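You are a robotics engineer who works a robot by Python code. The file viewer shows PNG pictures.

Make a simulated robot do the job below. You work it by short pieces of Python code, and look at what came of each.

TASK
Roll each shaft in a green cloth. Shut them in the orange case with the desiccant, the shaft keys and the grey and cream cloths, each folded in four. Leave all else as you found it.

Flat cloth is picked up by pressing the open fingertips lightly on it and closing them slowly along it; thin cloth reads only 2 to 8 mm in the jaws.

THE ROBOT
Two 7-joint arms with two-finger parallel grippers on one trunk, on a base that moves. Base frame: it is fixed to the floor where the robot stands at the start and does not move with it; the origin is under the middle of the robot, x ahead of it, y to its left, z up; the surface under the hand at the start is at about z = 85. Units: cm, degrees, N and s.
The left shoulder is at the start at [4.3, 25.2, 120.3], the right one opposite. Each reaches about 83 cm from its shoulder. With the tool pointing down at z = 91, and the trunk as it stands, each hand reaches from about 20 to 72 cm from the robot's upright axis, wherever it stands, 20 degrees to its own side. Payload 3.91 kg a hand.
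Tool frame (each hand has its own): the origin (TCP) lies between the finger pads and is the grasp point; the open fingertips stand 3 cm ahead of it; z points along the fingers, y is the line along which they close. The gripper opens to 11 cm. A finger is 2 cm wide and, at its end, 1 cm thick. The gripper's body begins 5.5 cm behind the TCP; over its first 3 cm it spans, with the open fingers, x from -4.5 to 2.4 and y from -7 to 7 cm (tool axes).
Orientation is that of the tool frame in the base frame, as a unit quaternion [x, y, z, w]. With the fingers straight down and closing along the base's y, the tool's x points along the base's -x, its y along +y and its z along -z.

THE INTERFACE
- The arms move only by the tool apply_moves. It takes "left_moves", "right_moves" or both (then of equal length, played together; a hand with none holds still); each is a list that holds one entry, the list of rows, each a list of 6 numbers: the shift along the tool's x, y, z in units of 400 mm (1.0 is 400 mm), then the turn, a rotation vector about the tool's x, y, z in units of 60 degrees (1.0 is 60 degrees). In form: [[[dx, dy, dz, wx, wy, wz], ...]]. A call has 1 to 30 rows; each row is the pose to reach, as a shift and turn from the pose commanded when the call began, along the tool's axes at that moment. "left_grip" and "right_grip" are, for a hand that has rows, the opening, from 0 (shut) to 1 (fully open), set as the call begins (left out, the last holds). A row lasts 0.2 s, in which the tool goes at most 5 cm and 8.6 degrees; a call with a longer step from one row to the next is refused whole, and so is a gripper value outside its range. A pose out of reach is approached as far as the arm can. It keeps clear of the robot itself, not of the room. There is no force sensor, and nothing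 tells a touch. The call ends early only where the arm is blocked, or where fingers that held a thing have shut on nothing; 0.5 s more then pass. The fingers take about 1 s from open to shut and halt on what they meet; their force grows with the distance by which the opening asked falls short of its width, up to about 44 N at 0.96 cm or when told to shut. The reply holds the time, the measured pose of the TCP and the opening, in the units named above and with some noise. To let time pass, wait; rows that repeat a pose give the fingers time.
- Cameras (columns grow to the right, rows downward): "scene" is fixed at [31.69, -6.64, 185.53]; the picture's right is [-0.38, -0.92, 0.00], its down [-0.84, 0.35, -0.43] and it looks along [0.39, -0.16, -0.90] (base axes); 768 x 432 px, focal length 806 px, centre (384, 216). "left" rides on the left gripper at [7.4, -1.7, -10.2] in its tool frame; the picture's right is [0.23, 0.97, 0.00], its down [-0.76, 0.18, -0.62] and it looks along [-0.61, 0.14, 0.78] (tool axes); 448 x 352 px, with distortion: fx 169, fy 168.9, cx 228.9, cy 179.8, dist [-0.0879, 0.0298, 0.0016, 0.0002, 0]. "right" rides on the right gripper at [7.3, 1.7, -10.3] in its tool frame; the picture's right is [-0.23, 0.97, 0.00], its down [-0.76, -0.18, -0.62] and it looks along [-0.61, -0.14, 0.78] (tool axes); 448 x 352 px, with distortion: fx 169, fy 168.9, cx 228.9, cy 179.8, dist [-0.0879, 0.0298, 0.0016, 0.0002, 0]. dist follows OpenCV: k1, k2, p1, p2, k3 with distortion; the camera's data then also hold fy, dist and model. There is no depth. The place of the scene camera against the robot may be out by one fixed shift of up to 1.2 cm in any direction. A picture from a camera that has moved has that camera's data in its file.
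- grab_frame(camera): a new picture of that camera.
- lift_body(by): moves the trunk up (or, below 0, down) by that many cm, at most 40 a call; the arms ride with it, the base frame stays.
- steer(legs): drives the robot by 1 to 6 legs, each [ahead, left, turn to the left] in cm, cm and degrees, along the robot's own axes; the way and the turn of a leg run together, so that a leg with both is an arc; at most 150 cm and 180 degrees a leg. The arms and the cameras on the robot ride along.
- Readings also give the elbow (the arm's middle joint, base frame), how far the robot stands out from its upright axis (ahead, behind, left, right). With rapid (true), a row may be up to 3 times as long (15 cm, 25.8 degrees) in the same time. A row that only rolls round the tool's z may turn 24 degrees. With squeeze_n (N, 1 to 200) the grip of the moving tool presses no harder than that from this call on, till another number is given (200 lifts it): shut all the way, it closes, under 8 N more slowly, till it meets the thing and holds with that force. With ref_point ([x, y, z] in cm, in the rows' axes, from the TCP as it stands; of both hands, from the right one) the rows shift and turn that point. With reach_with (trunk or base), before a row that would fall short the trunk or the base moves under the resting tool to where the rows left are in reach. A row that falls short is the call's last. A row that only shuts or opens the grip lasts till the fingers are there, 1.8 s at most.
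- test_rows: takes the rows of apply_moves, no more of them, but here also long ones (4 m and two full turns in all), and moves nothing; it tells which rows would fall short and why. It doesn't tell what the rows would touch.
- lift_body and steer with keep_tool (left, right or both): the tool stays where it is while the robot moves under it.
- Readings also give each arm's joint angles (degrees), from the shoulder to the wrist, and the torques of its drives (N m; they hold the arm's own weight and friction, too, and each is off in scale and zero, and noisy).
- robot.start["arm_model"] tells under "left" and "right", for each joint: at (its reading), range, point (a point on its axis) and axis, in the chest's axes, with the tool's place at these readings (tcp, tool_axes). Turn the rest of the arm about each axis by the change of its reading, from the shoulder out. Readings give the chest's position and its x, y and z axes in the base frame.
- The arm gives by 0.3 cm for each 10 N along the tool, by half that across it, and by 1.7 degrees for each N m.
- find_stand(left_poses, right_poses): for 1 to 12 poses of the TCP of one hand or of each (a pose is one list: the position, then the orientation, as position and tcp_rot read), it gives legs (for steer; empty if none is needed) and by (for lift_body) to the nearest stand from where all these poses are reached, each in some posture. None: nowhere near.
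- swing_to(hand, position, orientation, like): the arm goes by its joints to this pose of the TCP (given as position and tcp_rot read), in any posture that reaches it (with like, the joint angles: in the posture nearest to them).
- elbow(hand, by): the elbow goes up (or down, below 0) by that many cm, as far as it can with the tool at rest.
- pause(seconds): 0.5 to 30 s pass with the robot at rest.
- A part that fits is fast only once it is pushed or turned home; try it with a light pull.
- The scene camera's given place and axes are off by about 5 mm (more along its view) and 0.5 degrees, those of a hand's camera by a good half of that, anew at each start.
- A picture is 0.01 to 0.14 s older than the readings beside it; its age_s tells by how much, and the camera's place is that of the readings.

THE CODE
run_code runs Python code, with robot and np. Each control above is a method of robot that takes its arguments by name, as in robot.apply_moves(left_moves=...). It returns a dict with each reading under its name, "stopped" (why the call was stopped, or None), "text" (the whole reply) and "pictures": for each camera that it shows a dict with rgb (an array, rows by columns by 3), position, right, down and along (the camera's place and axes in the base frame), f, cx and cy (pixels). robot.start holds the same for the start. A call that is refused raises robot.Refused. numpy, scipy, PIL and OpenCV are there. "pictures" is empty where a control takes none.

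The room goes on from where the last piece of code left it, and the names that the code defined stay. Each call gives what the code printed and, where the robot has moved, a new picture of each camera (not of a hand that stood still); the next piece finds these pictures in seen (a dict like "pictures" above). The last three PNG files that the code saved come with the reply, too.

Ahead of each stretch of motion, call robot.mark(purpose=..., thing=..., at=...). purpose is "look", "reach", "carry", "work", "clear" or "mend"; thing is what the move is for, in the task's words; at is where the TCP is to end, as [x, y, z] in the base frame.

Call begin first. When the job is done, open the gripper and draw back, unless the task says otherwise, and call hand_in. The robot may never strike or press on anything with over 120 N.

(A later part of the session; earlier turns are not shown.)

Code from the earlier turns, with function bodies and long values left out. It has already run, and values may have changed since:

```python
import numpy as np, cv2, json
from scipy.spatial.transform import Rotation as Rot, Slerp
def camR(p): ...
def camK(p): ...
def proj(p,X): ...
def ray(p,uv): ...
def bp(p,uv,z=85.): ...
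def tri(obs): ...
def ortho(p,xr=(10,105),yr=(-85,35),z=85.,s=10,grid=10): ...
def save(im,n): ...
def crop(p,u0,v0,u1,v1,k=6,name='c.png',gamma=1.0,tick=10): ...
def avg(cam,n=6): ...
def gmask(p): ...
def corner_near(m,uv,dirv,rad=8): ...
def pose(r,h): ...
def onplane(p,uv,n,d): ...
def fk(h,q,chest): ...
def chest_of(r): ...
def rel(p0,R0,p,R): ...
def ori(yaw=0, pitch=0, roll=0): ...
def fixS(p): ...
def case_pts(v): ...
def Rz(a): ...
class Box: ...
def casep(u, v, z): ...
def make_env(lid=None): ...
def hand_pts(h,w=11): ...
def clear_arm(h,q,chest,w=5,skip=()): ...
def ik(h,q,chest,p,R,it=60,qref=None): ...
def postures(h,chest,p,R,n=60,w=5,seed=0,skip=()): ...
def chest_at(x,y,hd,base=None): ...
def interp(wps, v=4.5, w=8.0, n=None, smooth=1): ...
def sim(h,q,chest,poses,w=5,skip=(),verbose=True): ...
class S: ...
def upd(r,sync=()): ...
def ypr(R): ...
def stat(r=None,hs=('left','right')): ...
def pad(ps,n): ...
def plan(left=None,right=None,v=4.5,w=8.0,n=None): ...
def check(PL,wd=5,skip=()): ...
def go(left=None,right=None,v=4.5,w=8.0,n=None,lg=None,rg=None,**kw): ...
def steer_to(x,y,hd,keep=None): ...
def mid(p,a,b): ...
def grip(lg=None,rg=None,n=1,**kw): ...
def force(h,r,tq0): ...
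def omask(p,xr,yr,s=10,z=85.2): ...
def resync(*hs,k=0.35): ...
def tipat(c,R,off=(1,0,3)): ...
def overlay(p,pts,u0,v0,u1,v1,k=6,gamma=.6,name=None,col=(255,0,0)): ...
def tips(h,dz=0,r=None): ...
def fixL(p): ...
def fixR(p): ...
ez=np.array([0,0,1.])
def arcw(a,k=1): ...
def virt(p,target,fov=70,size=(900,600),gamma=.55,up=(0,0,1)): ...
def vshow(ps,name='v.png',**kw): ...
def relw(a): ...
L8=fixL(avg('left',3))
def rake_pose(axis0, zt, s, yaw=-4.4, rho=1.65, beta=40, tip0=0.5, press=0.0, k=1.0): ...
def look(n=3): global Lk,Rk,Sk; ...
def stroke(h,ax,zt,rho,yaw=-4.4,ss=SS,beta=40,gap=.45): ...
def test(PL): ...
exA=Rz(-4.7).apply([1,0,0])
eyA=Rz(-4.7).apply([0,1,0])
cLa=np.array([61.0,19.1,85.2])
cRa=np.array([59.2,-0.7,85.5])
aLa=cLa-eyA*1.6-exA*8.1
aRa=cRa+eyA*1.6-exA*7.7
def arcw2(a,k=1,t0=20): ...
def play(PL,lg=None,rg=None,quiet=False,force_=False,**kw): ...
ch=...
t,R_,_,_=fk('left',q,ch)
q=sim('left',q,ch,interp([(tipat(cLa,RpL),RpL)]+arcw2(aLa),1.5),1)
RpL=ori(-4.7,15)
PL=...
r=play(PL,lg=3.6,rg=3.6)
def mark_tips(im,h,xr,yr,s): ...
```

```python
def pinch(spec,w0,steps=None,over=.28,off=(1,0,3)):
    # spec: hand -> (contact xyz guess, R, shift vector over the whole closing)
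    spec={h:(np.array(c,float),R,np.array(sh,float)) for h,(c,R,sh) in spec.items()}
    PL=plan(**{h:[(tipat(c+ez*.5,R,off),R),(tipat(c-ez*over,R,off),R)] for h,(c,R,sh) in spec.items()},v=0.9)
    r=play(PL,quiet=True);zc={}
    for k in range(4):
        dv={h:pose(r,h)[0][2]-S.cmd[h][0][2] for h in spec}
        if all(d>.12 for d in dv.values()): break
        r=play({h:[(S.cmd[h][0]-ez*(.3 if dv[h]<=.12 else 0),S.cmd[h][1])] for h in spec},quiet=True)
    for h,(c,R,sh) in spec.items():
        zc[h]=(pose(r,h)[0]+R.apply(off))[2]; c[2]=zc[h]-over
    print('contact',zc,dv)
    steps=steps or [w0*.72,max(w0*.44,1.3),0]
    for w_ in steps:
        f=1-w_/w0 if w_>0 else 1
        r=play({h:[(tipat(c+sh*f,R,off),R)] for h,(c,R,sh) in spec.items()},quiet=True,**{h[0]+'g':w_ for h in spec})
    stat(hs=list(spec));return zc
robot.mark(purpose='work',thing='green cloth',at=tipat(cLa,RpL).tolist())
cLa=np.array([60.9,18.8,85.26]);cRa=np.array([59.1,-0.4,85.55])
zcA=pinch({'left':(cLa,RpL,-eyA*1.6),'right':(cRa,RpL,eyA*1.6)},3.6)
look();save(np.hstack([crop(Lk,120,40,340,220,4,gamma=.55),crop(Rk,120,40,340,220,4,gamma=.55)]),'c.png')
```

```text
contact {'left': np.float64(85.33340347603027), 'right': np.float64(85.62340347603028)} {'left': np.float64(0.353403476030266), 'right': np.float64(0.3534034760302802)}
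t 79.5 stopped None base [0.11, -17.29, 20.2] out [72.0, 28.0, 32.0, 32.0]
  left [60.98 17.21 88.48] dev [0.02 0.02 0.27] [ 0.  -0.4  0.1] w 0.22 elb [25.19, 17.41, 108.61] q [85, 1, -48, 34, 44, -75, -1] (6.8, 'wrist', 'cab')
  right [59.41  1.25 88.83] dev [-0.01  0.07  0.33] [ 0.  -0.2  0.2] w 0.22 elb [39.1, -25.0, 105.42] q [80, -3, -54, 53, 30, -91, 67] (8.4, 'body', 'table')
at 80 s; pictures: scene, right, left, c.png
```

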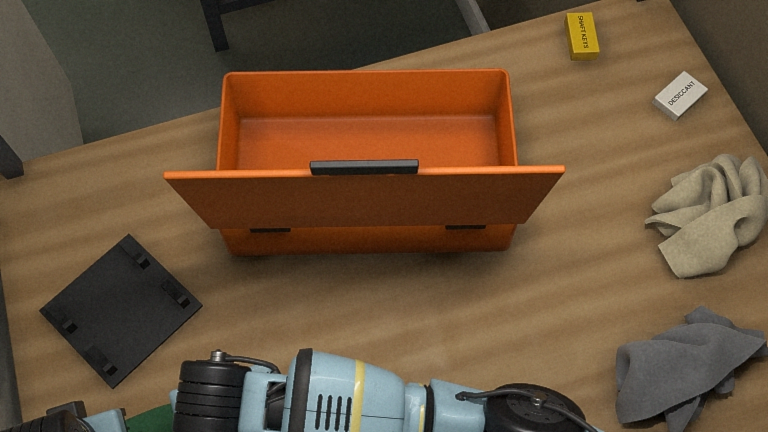

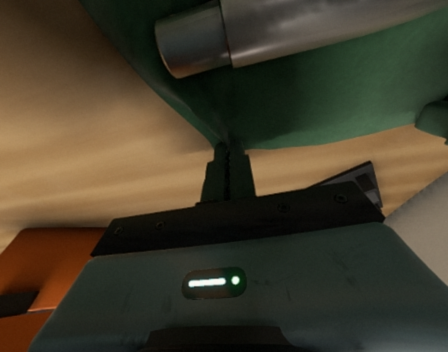

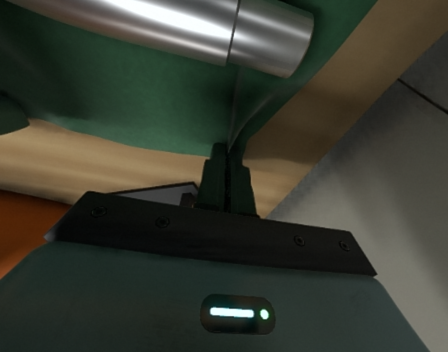

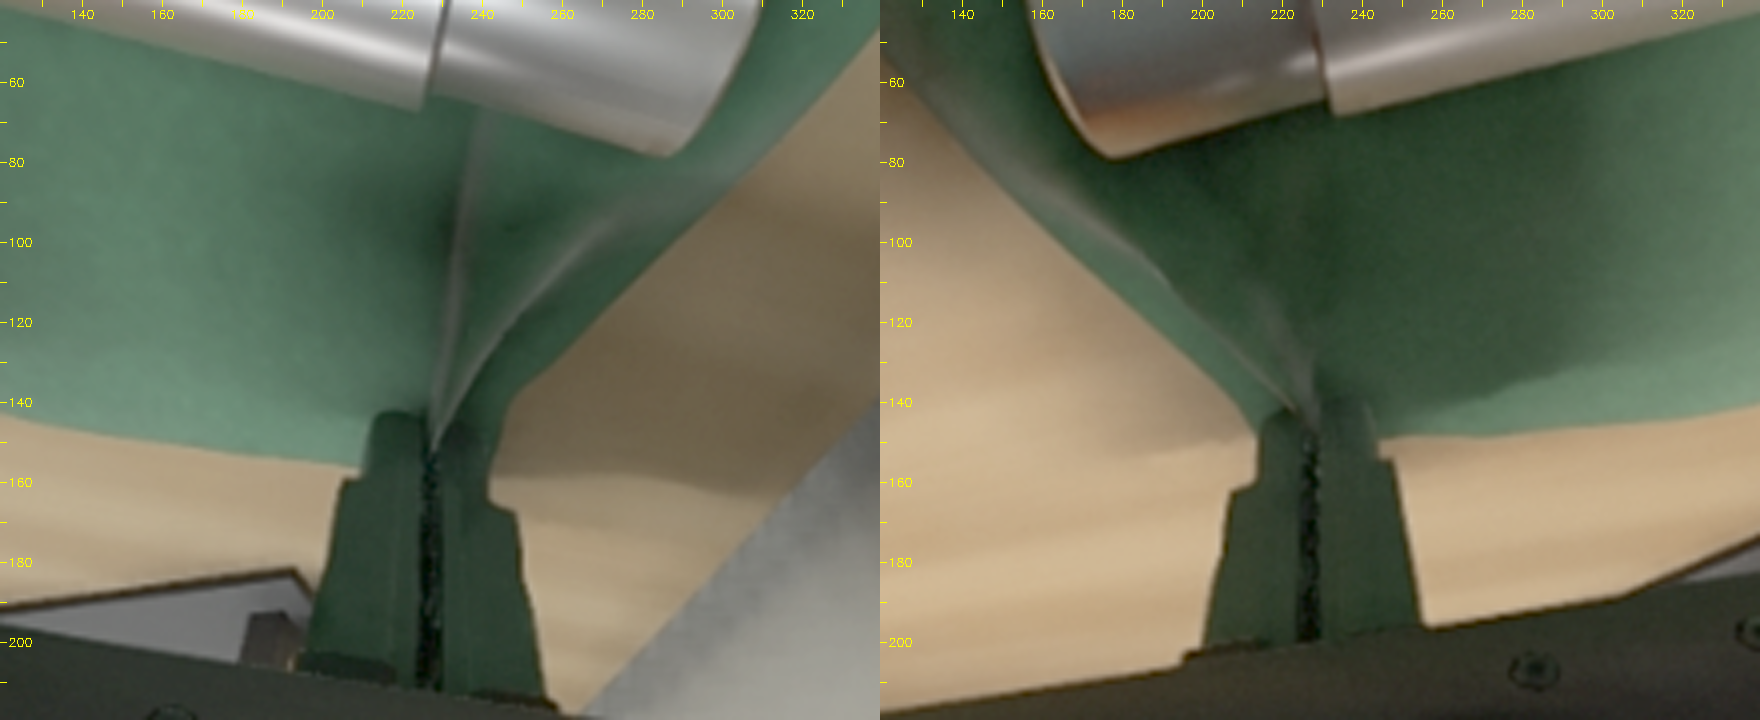

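```python
aLa=cLa-eyA*1.6-exA*7.65;aLa[2]=zcA['left']-.1;aRa=cRa+eyA*1.6-exA*7.5;aRa[2]=zcA['right']-.1
PL=plan(left=arcw2(aLa,.95,15),right=arcw2(aRa,.94,15),v=1.5);check(PL,1)
robot.mark(purpose='work',thing='green cloth',at=PL['left'][-1][0].tolist())
r=play(PL)
Rt=ori(-4.7,46)
def relw(a): return [(tipat(a+exA*dx+ez*dz,Rt),Rt) for dx,dz in((-3.0,1.7),(-3.1,1.5),(-4.2,1.3),(-5.5,1.8),(-6.3,4.0))]
robot.mark(purpose='clear',thing='green cloth',at=relw(aLa)[-1][0].tolist())
PL={'left':relw(aLa),'right':relw(aRa)};check(PL,3)
r=play(PL,lg=3,rg=3);resync('left','right');look()
vshow([(Lk,[52,13,87]),(Rk,[51,6,87])],fov=90,size=(1200,400))
save(np.vstack([ortho(Lk,(40,56),(-8,26),85.3,30,2),ortho(Rk,(40,56),(-8,26),85.65,30,2)]),'b.png')
save(ortho(Sk,(48,64),(-8,26),86.8,30,2),'a.png')
```

```text
left q [ 52.  32. -41. 102.  31. -62.  20.] elbow [ 6. 29. 97.] worst (3.2, 'fore', 'cab', 5) err 0.0
right q [  71.   -0.  -76.   87.    4. -107.   93.] elbow [ 37. -27. 100.] worst (4.1, 'upper', 'rollB', 11) err 0.0
t 82.5 stopped None base [0.11, -17.29, 20.2] out [61.0, 28.0, 49.0, 31.0]
  left [48.7  18.25 90.04] dev [0.   0.05 0.1 ] [ 0.1 -0.1  0. ] w 0.22 elb [6.49, 28.89, 96.71] q [52, 32, -40, 103, 31, -62, 20] (4.5, 'cam', 'table')
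  right [47.32  2.23 90.39] dev [0.01 0.06 0.16] [-0.3  0.1  0.4] w 0.22 elb [37.02, -27.21, 100.52] q [72, 0, -77, 88, 5, -107, 94] (4.5, 'upper', 'rollB')
left q [ 49.  36. -38. 111.  32. -66.  22.] elbow [ 4. 30. 97.] worst (3.8, 'cam', 'table', 2) err 0.0
right q [  72.   -2.  -77.   92.    4. -114.   95.] elbow [ 36. -26. 100.] worst (3.7, 'upper', 'rollB', 3) err 0.0
t 84.0 stopped None base [0.11, -17.29, 20.2] out [58.0, 28.0, 51.0, 31.0]
  left [45.35 18.48 91.99] dev [-0.06  0.01 -0.05] [ 0.1 -0.1  0. ] w 3.01 elb [4.01, 30.49, 97.1] q [49, 36, -38, 112, 32, -66, 22] (6.0, 'fore', 'cab')
  right [44.06  2.43 92.33] dev [ 0.04 -0.02  0.  ] [-0.2  0.1  0.4] w 3.01 elb [36.3, -26.3, 100.19] q [71, -2, -76, 92, 4, -114, 94] (4.1, 'upper', 'rollB')
at 84 s; pictures: scene, right, left, v.png, b.png, a.png
```

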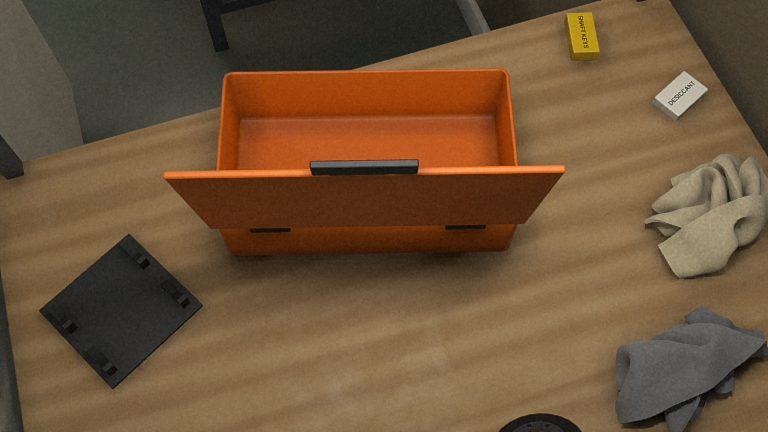

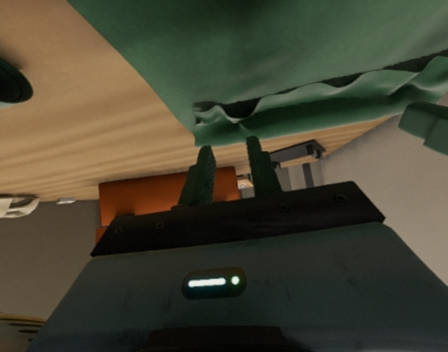

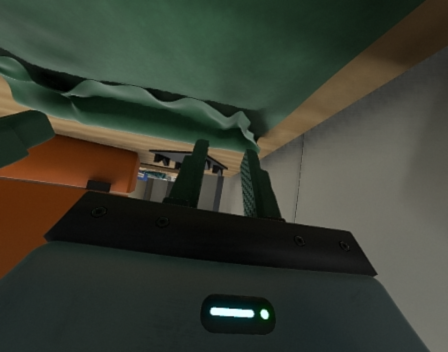

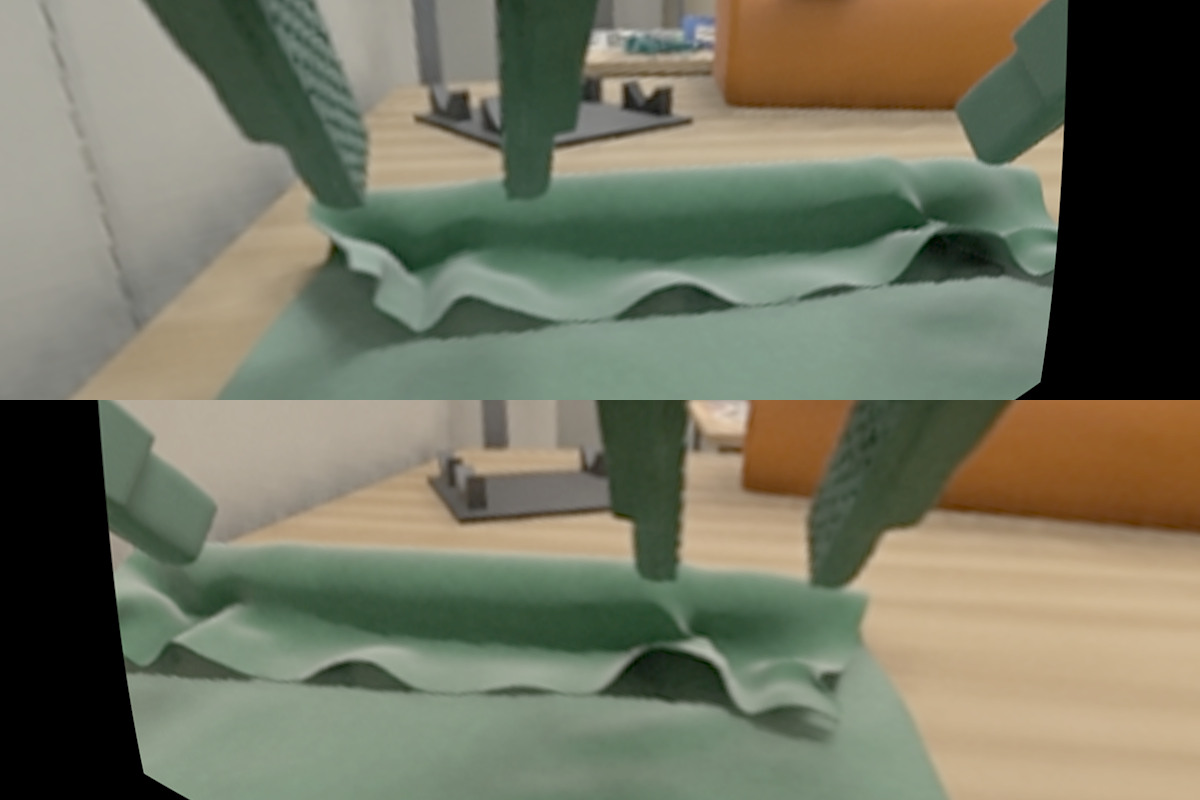

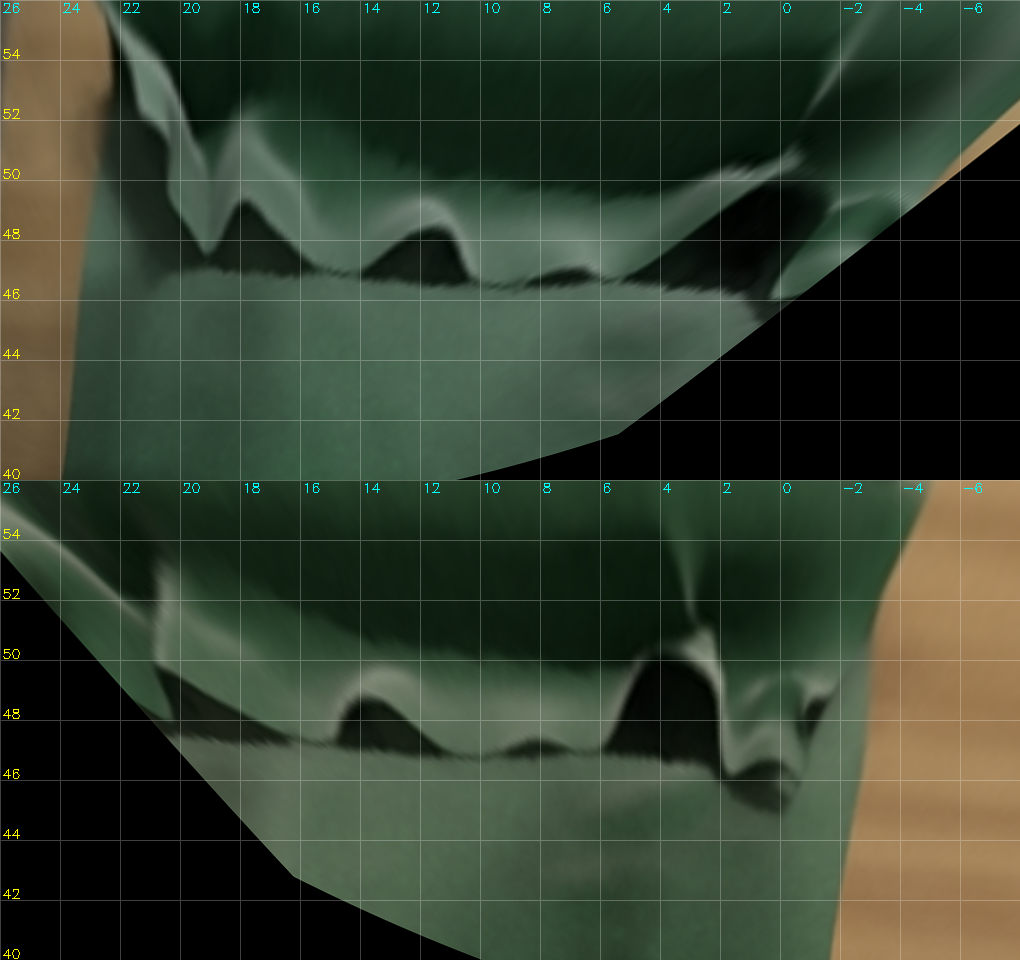

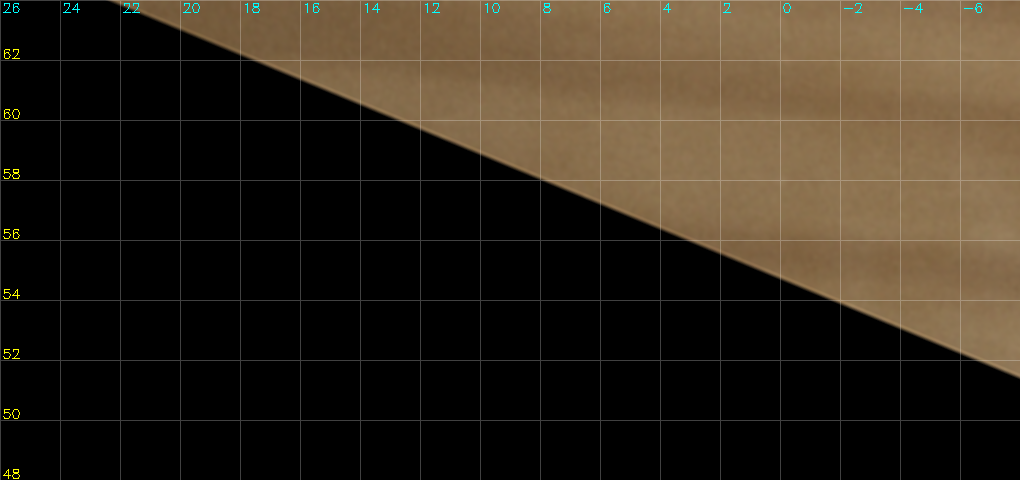

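```python
axA=np.array([51.7,9.5]);ztL=zcA['left']-.1
p0_,R0_=rake_pose(axA,ztL,0,-4.7,press=-0.45);tdir=R0_.apply([0,0,1])
robot.mark(purpose='work',thing='shaft in green cloth',at=rake_pose(axA,ztL,5.3,-4.7)[0].tolist())
PL=plan(right=[([44,-4,94.5],ori(15,35)),([40,-14,95],ori(70,8)),([38,-17,95],ori(85,0))],left=[([46,16.5,93],Rt),([47,14,93],R0_),(p0_-tdir*4.2+[0,0,.6],R0_)],v=3.5,w=8)
check(PL,9);test(PL)
for i,(a,b) in enumerate(zip(PL['left'],PL['right'])): print(round(np.linalg.norm(a[0]-b[0]),1),end=' ')
```

```text
left q [ 53.  21. -44. 104.  19. -66.  26.] elbow [10. 24. 95.] worst (5.6, 'cam', 'table', 12) err 0.0
right q [  76.   35.  -66.  127.   70. -108.   18.] elbow [ 42. -46. 105.] worst (2.6, 'finger', 'rollB', 8) err 0.0
every row is in reach
17.6 19.1 20.6 21.1 21.7 22.4 23.3 24.2 25.1 26.1 27.2 28.4 29.7
at 84 s; pictures: scene
```

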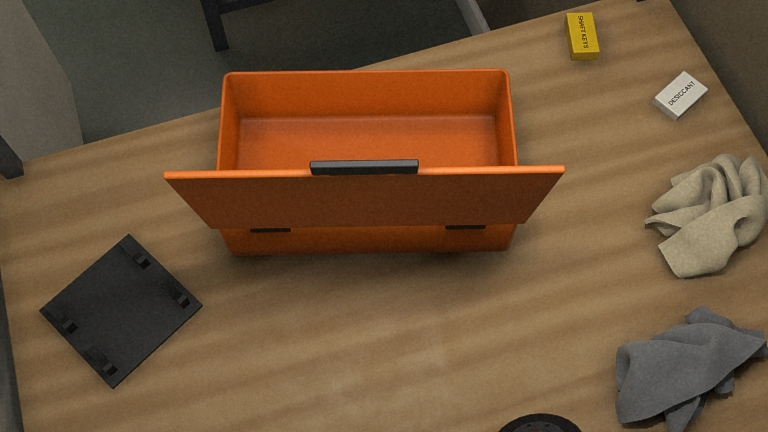

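```python
PL=plan(right=[([44,-4,94.5],ori(15,35)),([40,-12,95.5],ori(65,20)),([39,-15,96],ori(85,16))],left=[([46,16.5,93],Rt),([47,14,93],R0_),(p0_-tdir*4.2+[0,0,.6],R0_)],v=3.5,w=8)
check(PL,9);r=play(PL,lg=9,rg=6.5);resync('left','right');look()
save(ortho(Rk,(26,58),(-36,24),87.2,20,2),'a.png')
```

```text
left q [ 53.  21. -44. 104.  19. -66.  26.] elbow [10. 24. 95.] worst (5.6, 'cam', 'table', 11) err 0.0
right q [ 75.  41. -64. 130.  67. -92.  15.] elbow [ 41. -50. 106.] worst (3.3, 'finger', 'rollB', 7) err 0.0
t 87.3 stopped None base [0.11, -17.29, 20.2] out [62.0, 28.0, 43.0, 52.0]
  left [51.16  9.55 92.12] dev [ 0.1  -0.    0.05] [-0.4  0.1  0.1] w 8.96 elb [10.41, 24.09, 95.08] q [54, 21, -45, 104, 20, -66, 27] (5.6, 'cam', 'table')
  right [ 38.96 -14.94  96.05] dev [-0.04  0.06  0.05] [0.1 0.  0. ] w 6.5 elb [41.28, -49.79, 105.99] q [75, 40, -64, 130, 67, -92, 15] (4.0, 'finger', 'rollB')
at 87 s; pictures: scene, right, left, a.png
```

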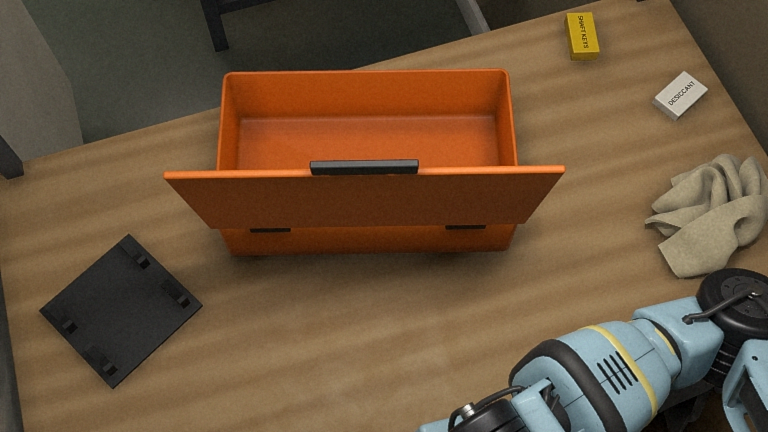

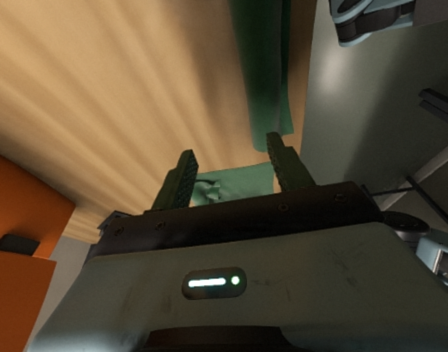

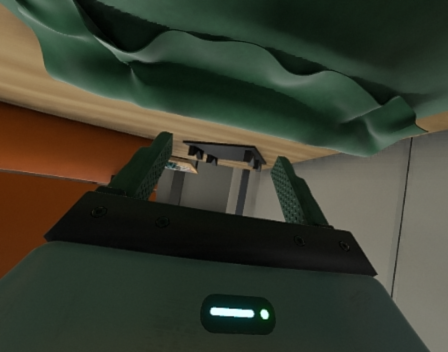

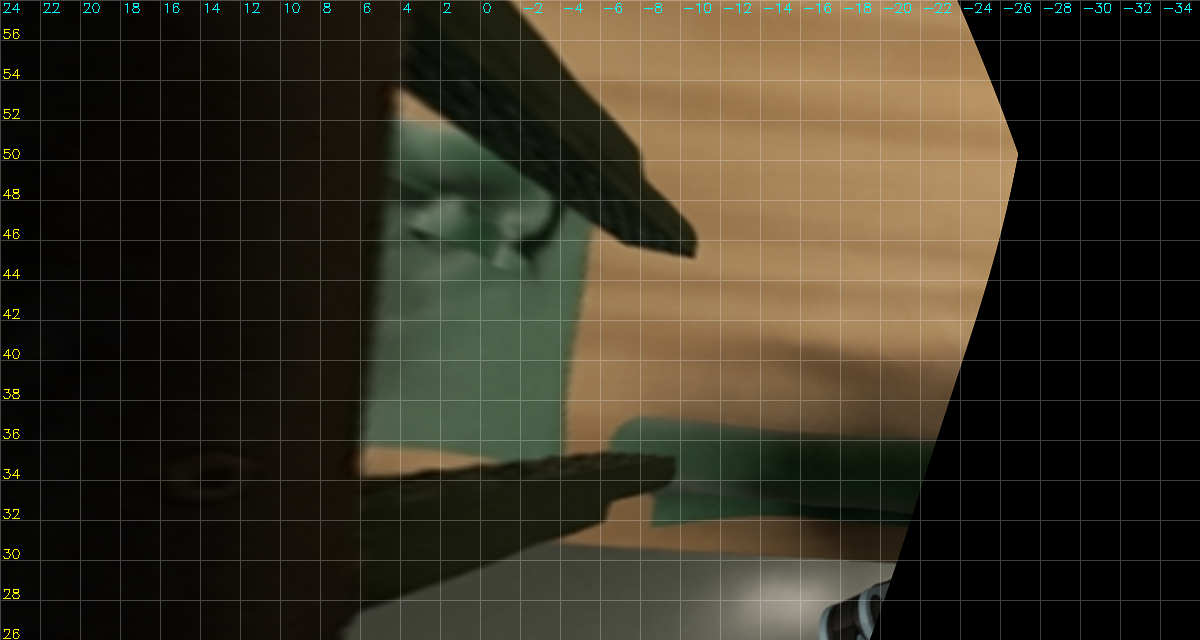

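```python
crop(Rk,160,140,300,220,8,'a.png',.6,tick=5);crop(Lk,100,60,380,180,4,'b.png',.6)
def tangent_x(p,uv,zc,rho,yaw,y0,side):
    # axis x at y0 of a cylinder (height zc) touched by this ray; side=+1: ray passes over/behind it
    e=Rz(yaw).apply([0,1,0]);d=ray(p,uv)[0];n=np.cross(d,e);n/=np.linalg.norm(n)
    if n[2]<0:n=-n
    o=np.array(p['position']); return (-side*rho+n@o-n[1]*y0-n[2]*zc)/n[0]
print(Rk['position'],Lk['position'])
```

```text
[ 36.56 -24.59 104.13] [38.57  9.22 92.81]
at 87 s; pictures: a.png, b.png
```

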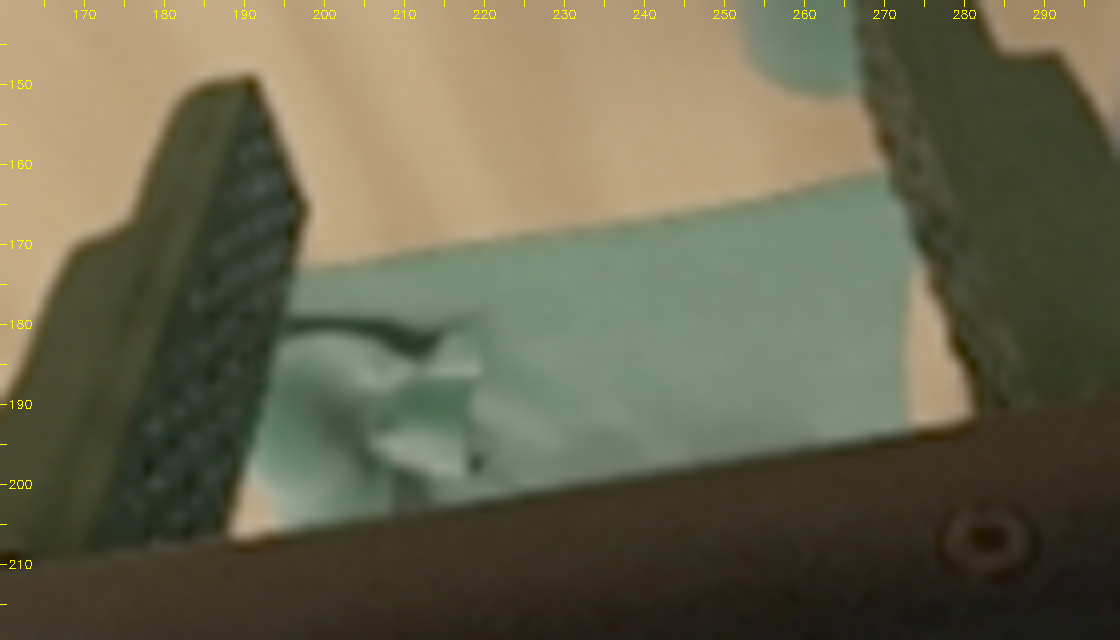

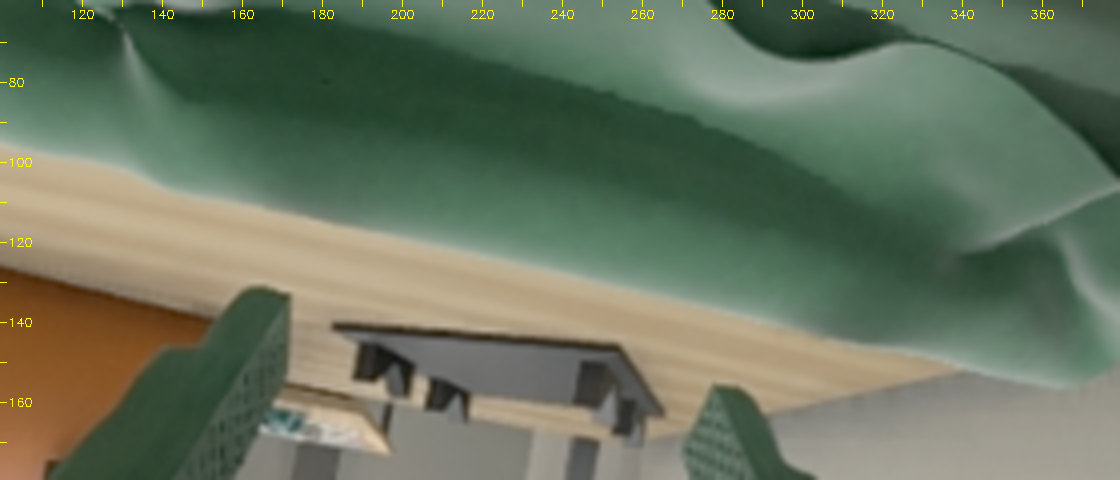

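```python
for zc in (86.6,86.8,87.0):
    print(zc,[round(tangent_x(Lk,uv,zc,1.62,-4.7,9.5,1),2) for uv in((160,110.5),(200,118.3),(240,127.5),(280,137.5))],round(tangent_x(Rk,(194.5,204),zc+.35,1.62,-4.7,10.4,1),2))
# the same on the first cloth, whose axis was 49.15 at y=-23 for the left hand
print(bp(Rk,[(272.5,190),(220,169.5),(268,161)],85.6))
```

```text
86.6 [np.float64(50.99), np.float64(50.81), np.float64(50.8), np.float64(50.84)] 50.59
86.8 [np.float64(50.44), np.float64(50.26), np.float64(50.25), np.float64(50.3)] 50.44
87.0 [np.float64(49.89), np.float64(49.72), np.float64(49.71), np.float64(49.75)] 50.28
[[35.7   7.38 85.6 ]
 [43.68 -3.25 85.6 ]
 [35.49 -2.32 85.6 ]]
at 87 s; pictures: none, as the robot has not moved
```

```python
crop(L8,20,80,280,180,4,'c.png',.6)
axA=np.array([50.9,9.6])
p0_,R0_=rake_pose(axA,ztL,0,-4.7,press=-0.55);tdir=R0_.apply([0,0,1])
ps=interp([S.cmd['left'],(p0_-tdir*3,R0_),(p0_,R0_)],1.6)+[rake_pose(axA,ztL,s,-4.7,press=(0 if s==0 else .15)) for s in (0,.2,.55,.95,1.4,1.85,2.3,2.75,3.2,3.65,4.1,4.5,4.85,5.1,5.25)]
check({'left':ps},9);r=play({'left':ps});look()
vshow([(Lk,[45,10,86.5]),(Rk,[44,0,86.5])],fov=100,size=(1200,500))
save(ortho(Rk,(26,58),(-16,14),87.2,20,2),'a.png')
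```

```text
left q [ 44.  29. -44. 118.  17. -68.  30.] elbow [ 4. 27. 94.] worst (1.9, 'cam', 'table', 3) err 0.0
t 91.3 stopped None base [0.11, -17.29, 20.2] out [55.0, 28.0, 48.0, 52.0]
  left [43.65 10.17 91.14] dev [-0.06 -0.02  0.09] [ 0.1 -0.2  0.2] w 8.96 elb [3.99, 26.7, 93.91] q [44, 30, -44, 119, 16, -68, 31] (4.6, 'cam', 'table')
at 91 s; pictures: scene, left, c.png, v.png, a.png
```

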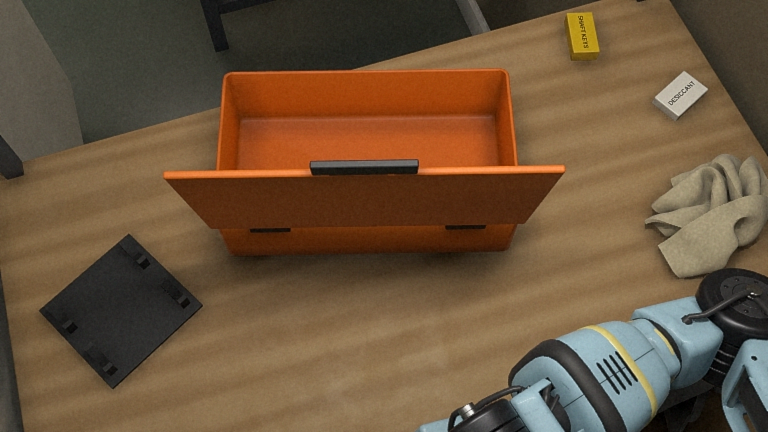

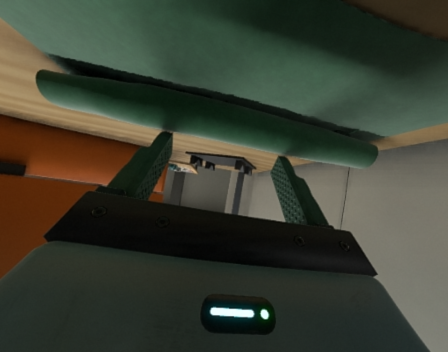

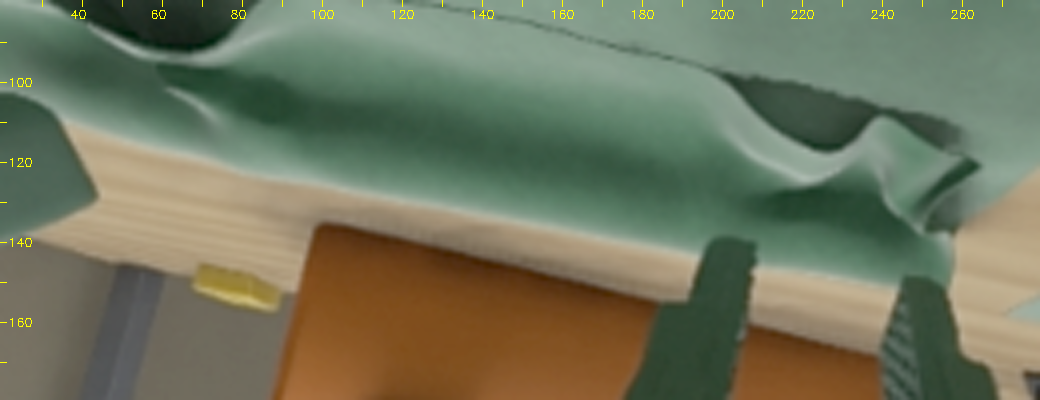

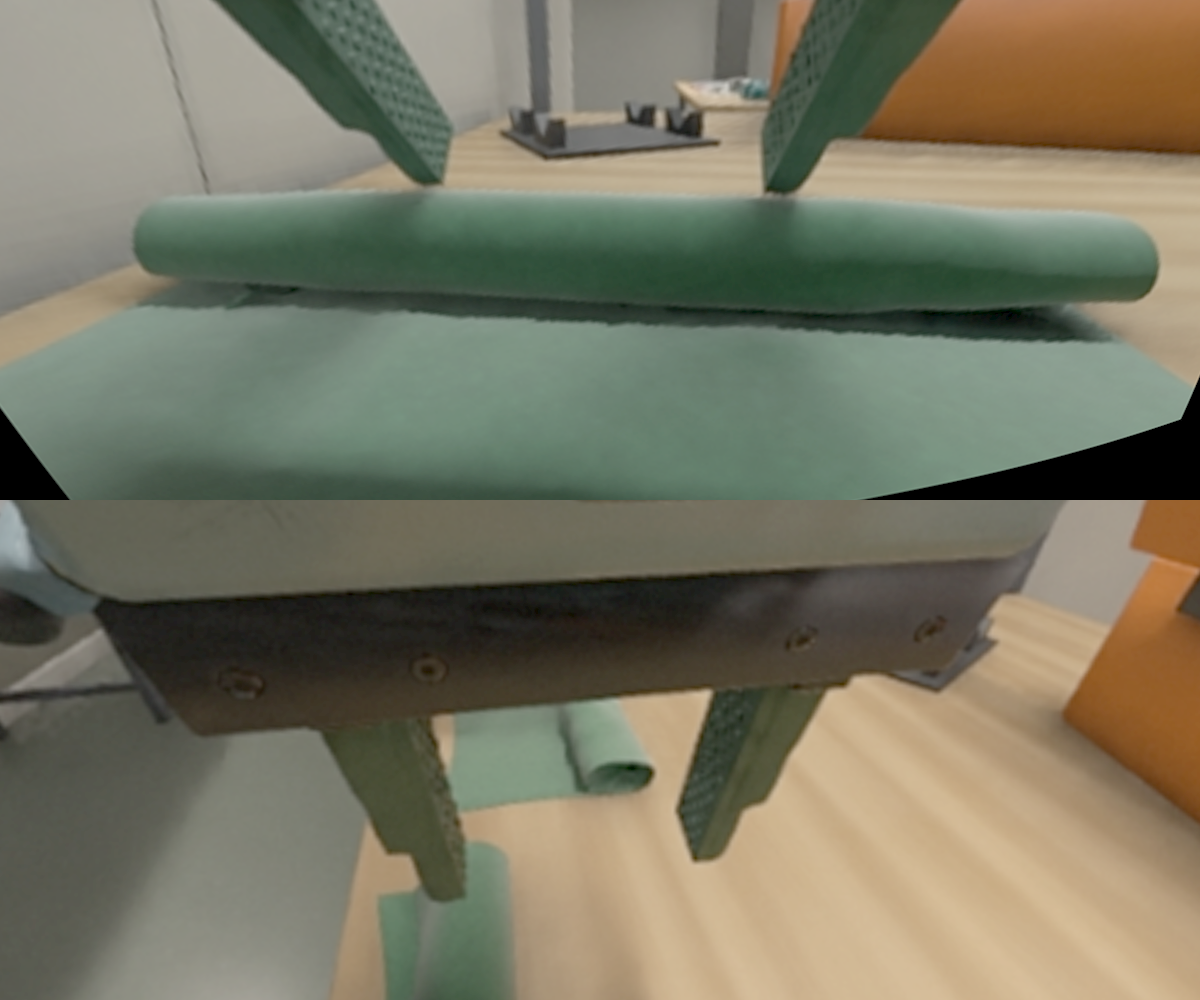

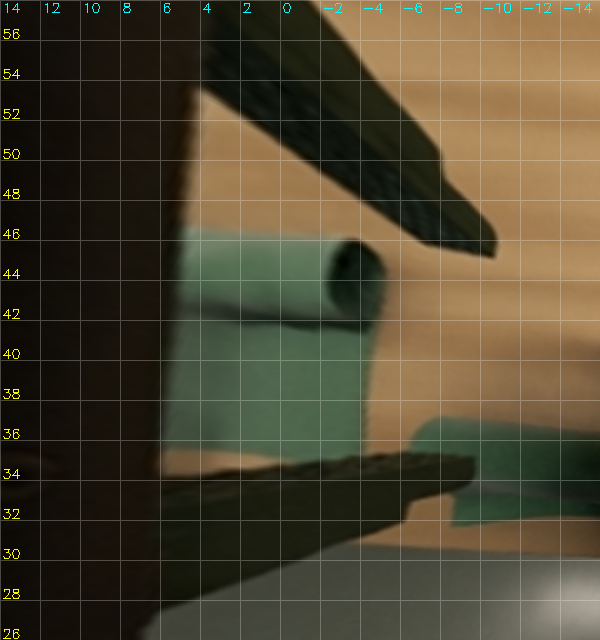

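```python
axA2=np.array([45.5,10.1])
PL={'left':stroke('left',axA2,ztL,1.75,-4.7)};check(PL,9);r=play(PL);look()
vshow([(Lk,[40,10.5,86.5])],fov=100,size=(1200,500))
save(np.hstack([ortho(Rk,(26,50),(-16,14),87.2,20,2),ortho(Lk,(26,50),(-6,28),85.3,20,2)]),'a.png')
```

```text
left q [ 37.  36. -42. 129.  15. -69.  33.] elbow [-1. 29. 94.] worst (1.9, 'cam', 'table', 4) err 0.0
t 95.0 stopped None base [0.11, -17.29, 20.2] out [50.0, 28.0, 51.0, 52.0]
  left [37.97 10.7  91.33] dev [-0.08 -0.01  0.08] [ 0.1 -0.2  0.2] w 8.96 elb [-0.79, 28.51, 94.11] q [37, 36, -42, 130, 15, -69, 34] (6.8, 'cam', 'table')
at 95 s; pictures: scene, left, v.png, a.png
```

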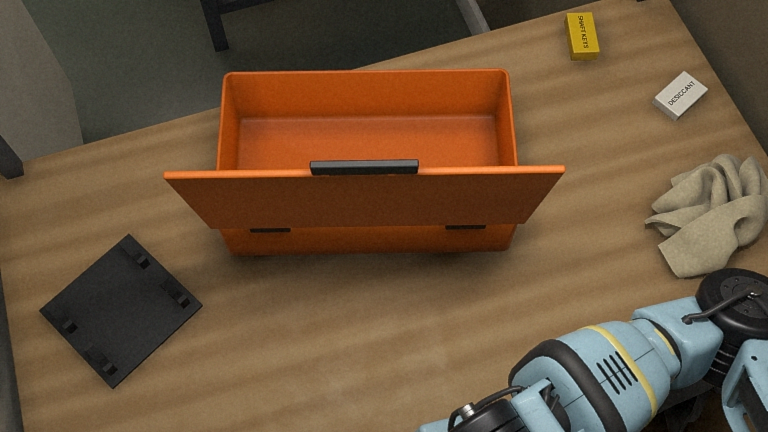

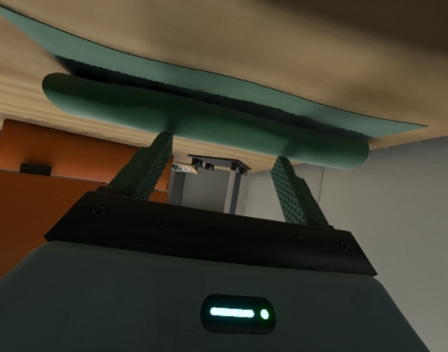

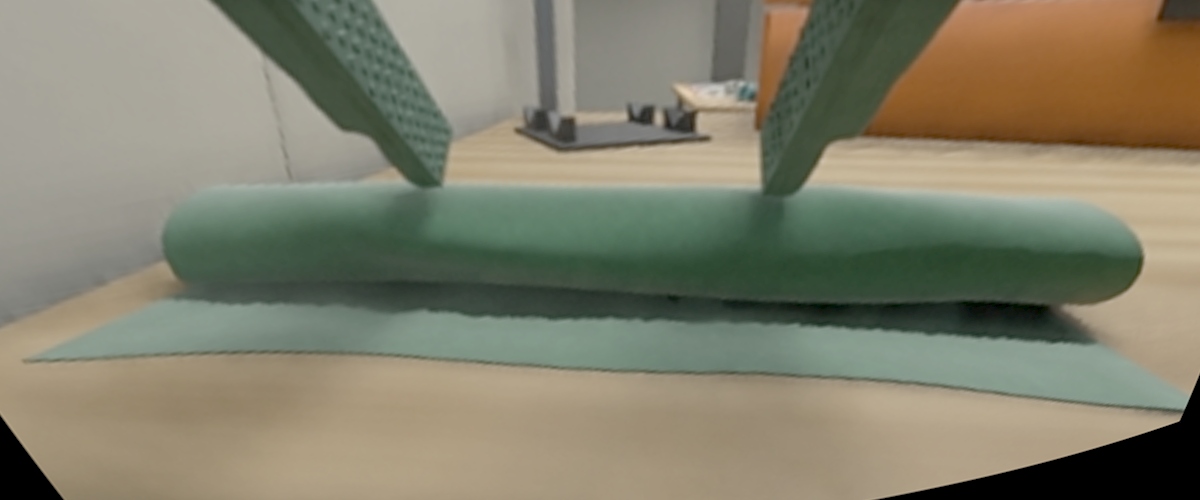

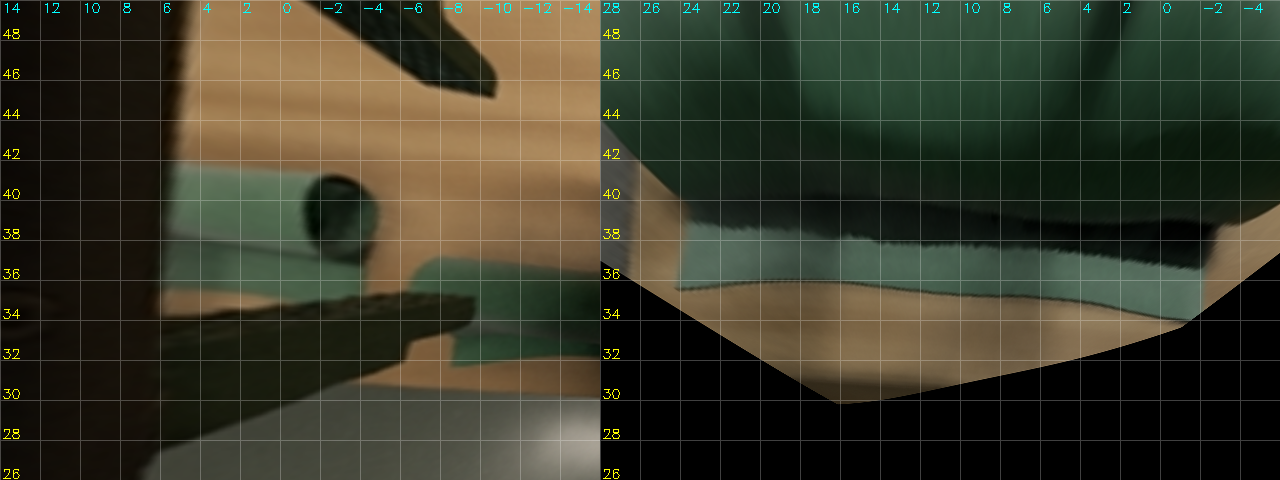

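```python
axA3=np.array([40.3,10.6])
PL={'left':stroke('left',axA3,ztL,1.85,-4.7,ss=(0,.25,.7,1.25,1.85,2.45,2.95,3.3,3.5,3.6))};check(PL,9);r=play(PL);look()
vshow([(Lk,[36,10.5,86.5])],fov=110,size=(1200,500))
save(np.hstack([ortho(Rk,(26,50),(-16,14),87.2,20,2),ortho(Lk,(26,50),(-6,28),85.3,20,2)]),'a.png')
```

```text
left q [ 35.  38. -42. 131.  14. -68.  34.] elbow [-2. 29. 94.] worst (2.0, 'cam', 'table', 5) err 0.0
t 98.3 stopped None base [0.11, -17.29, 20.2] out [49.0, 28.0, 52.0, 52.0]
  left [36.62 10.83 90.65] dev [-0.07 -0.07  0.02] [-0.  -0.2  0.1] w 8.96 elb [-2.4, 28.59, 94.01] q [34, 37, -41, 131, 14, -68, 34] (7.1, 'cam', 'table')
at 98 s; pictures: scene, left, v.png, a.png
```

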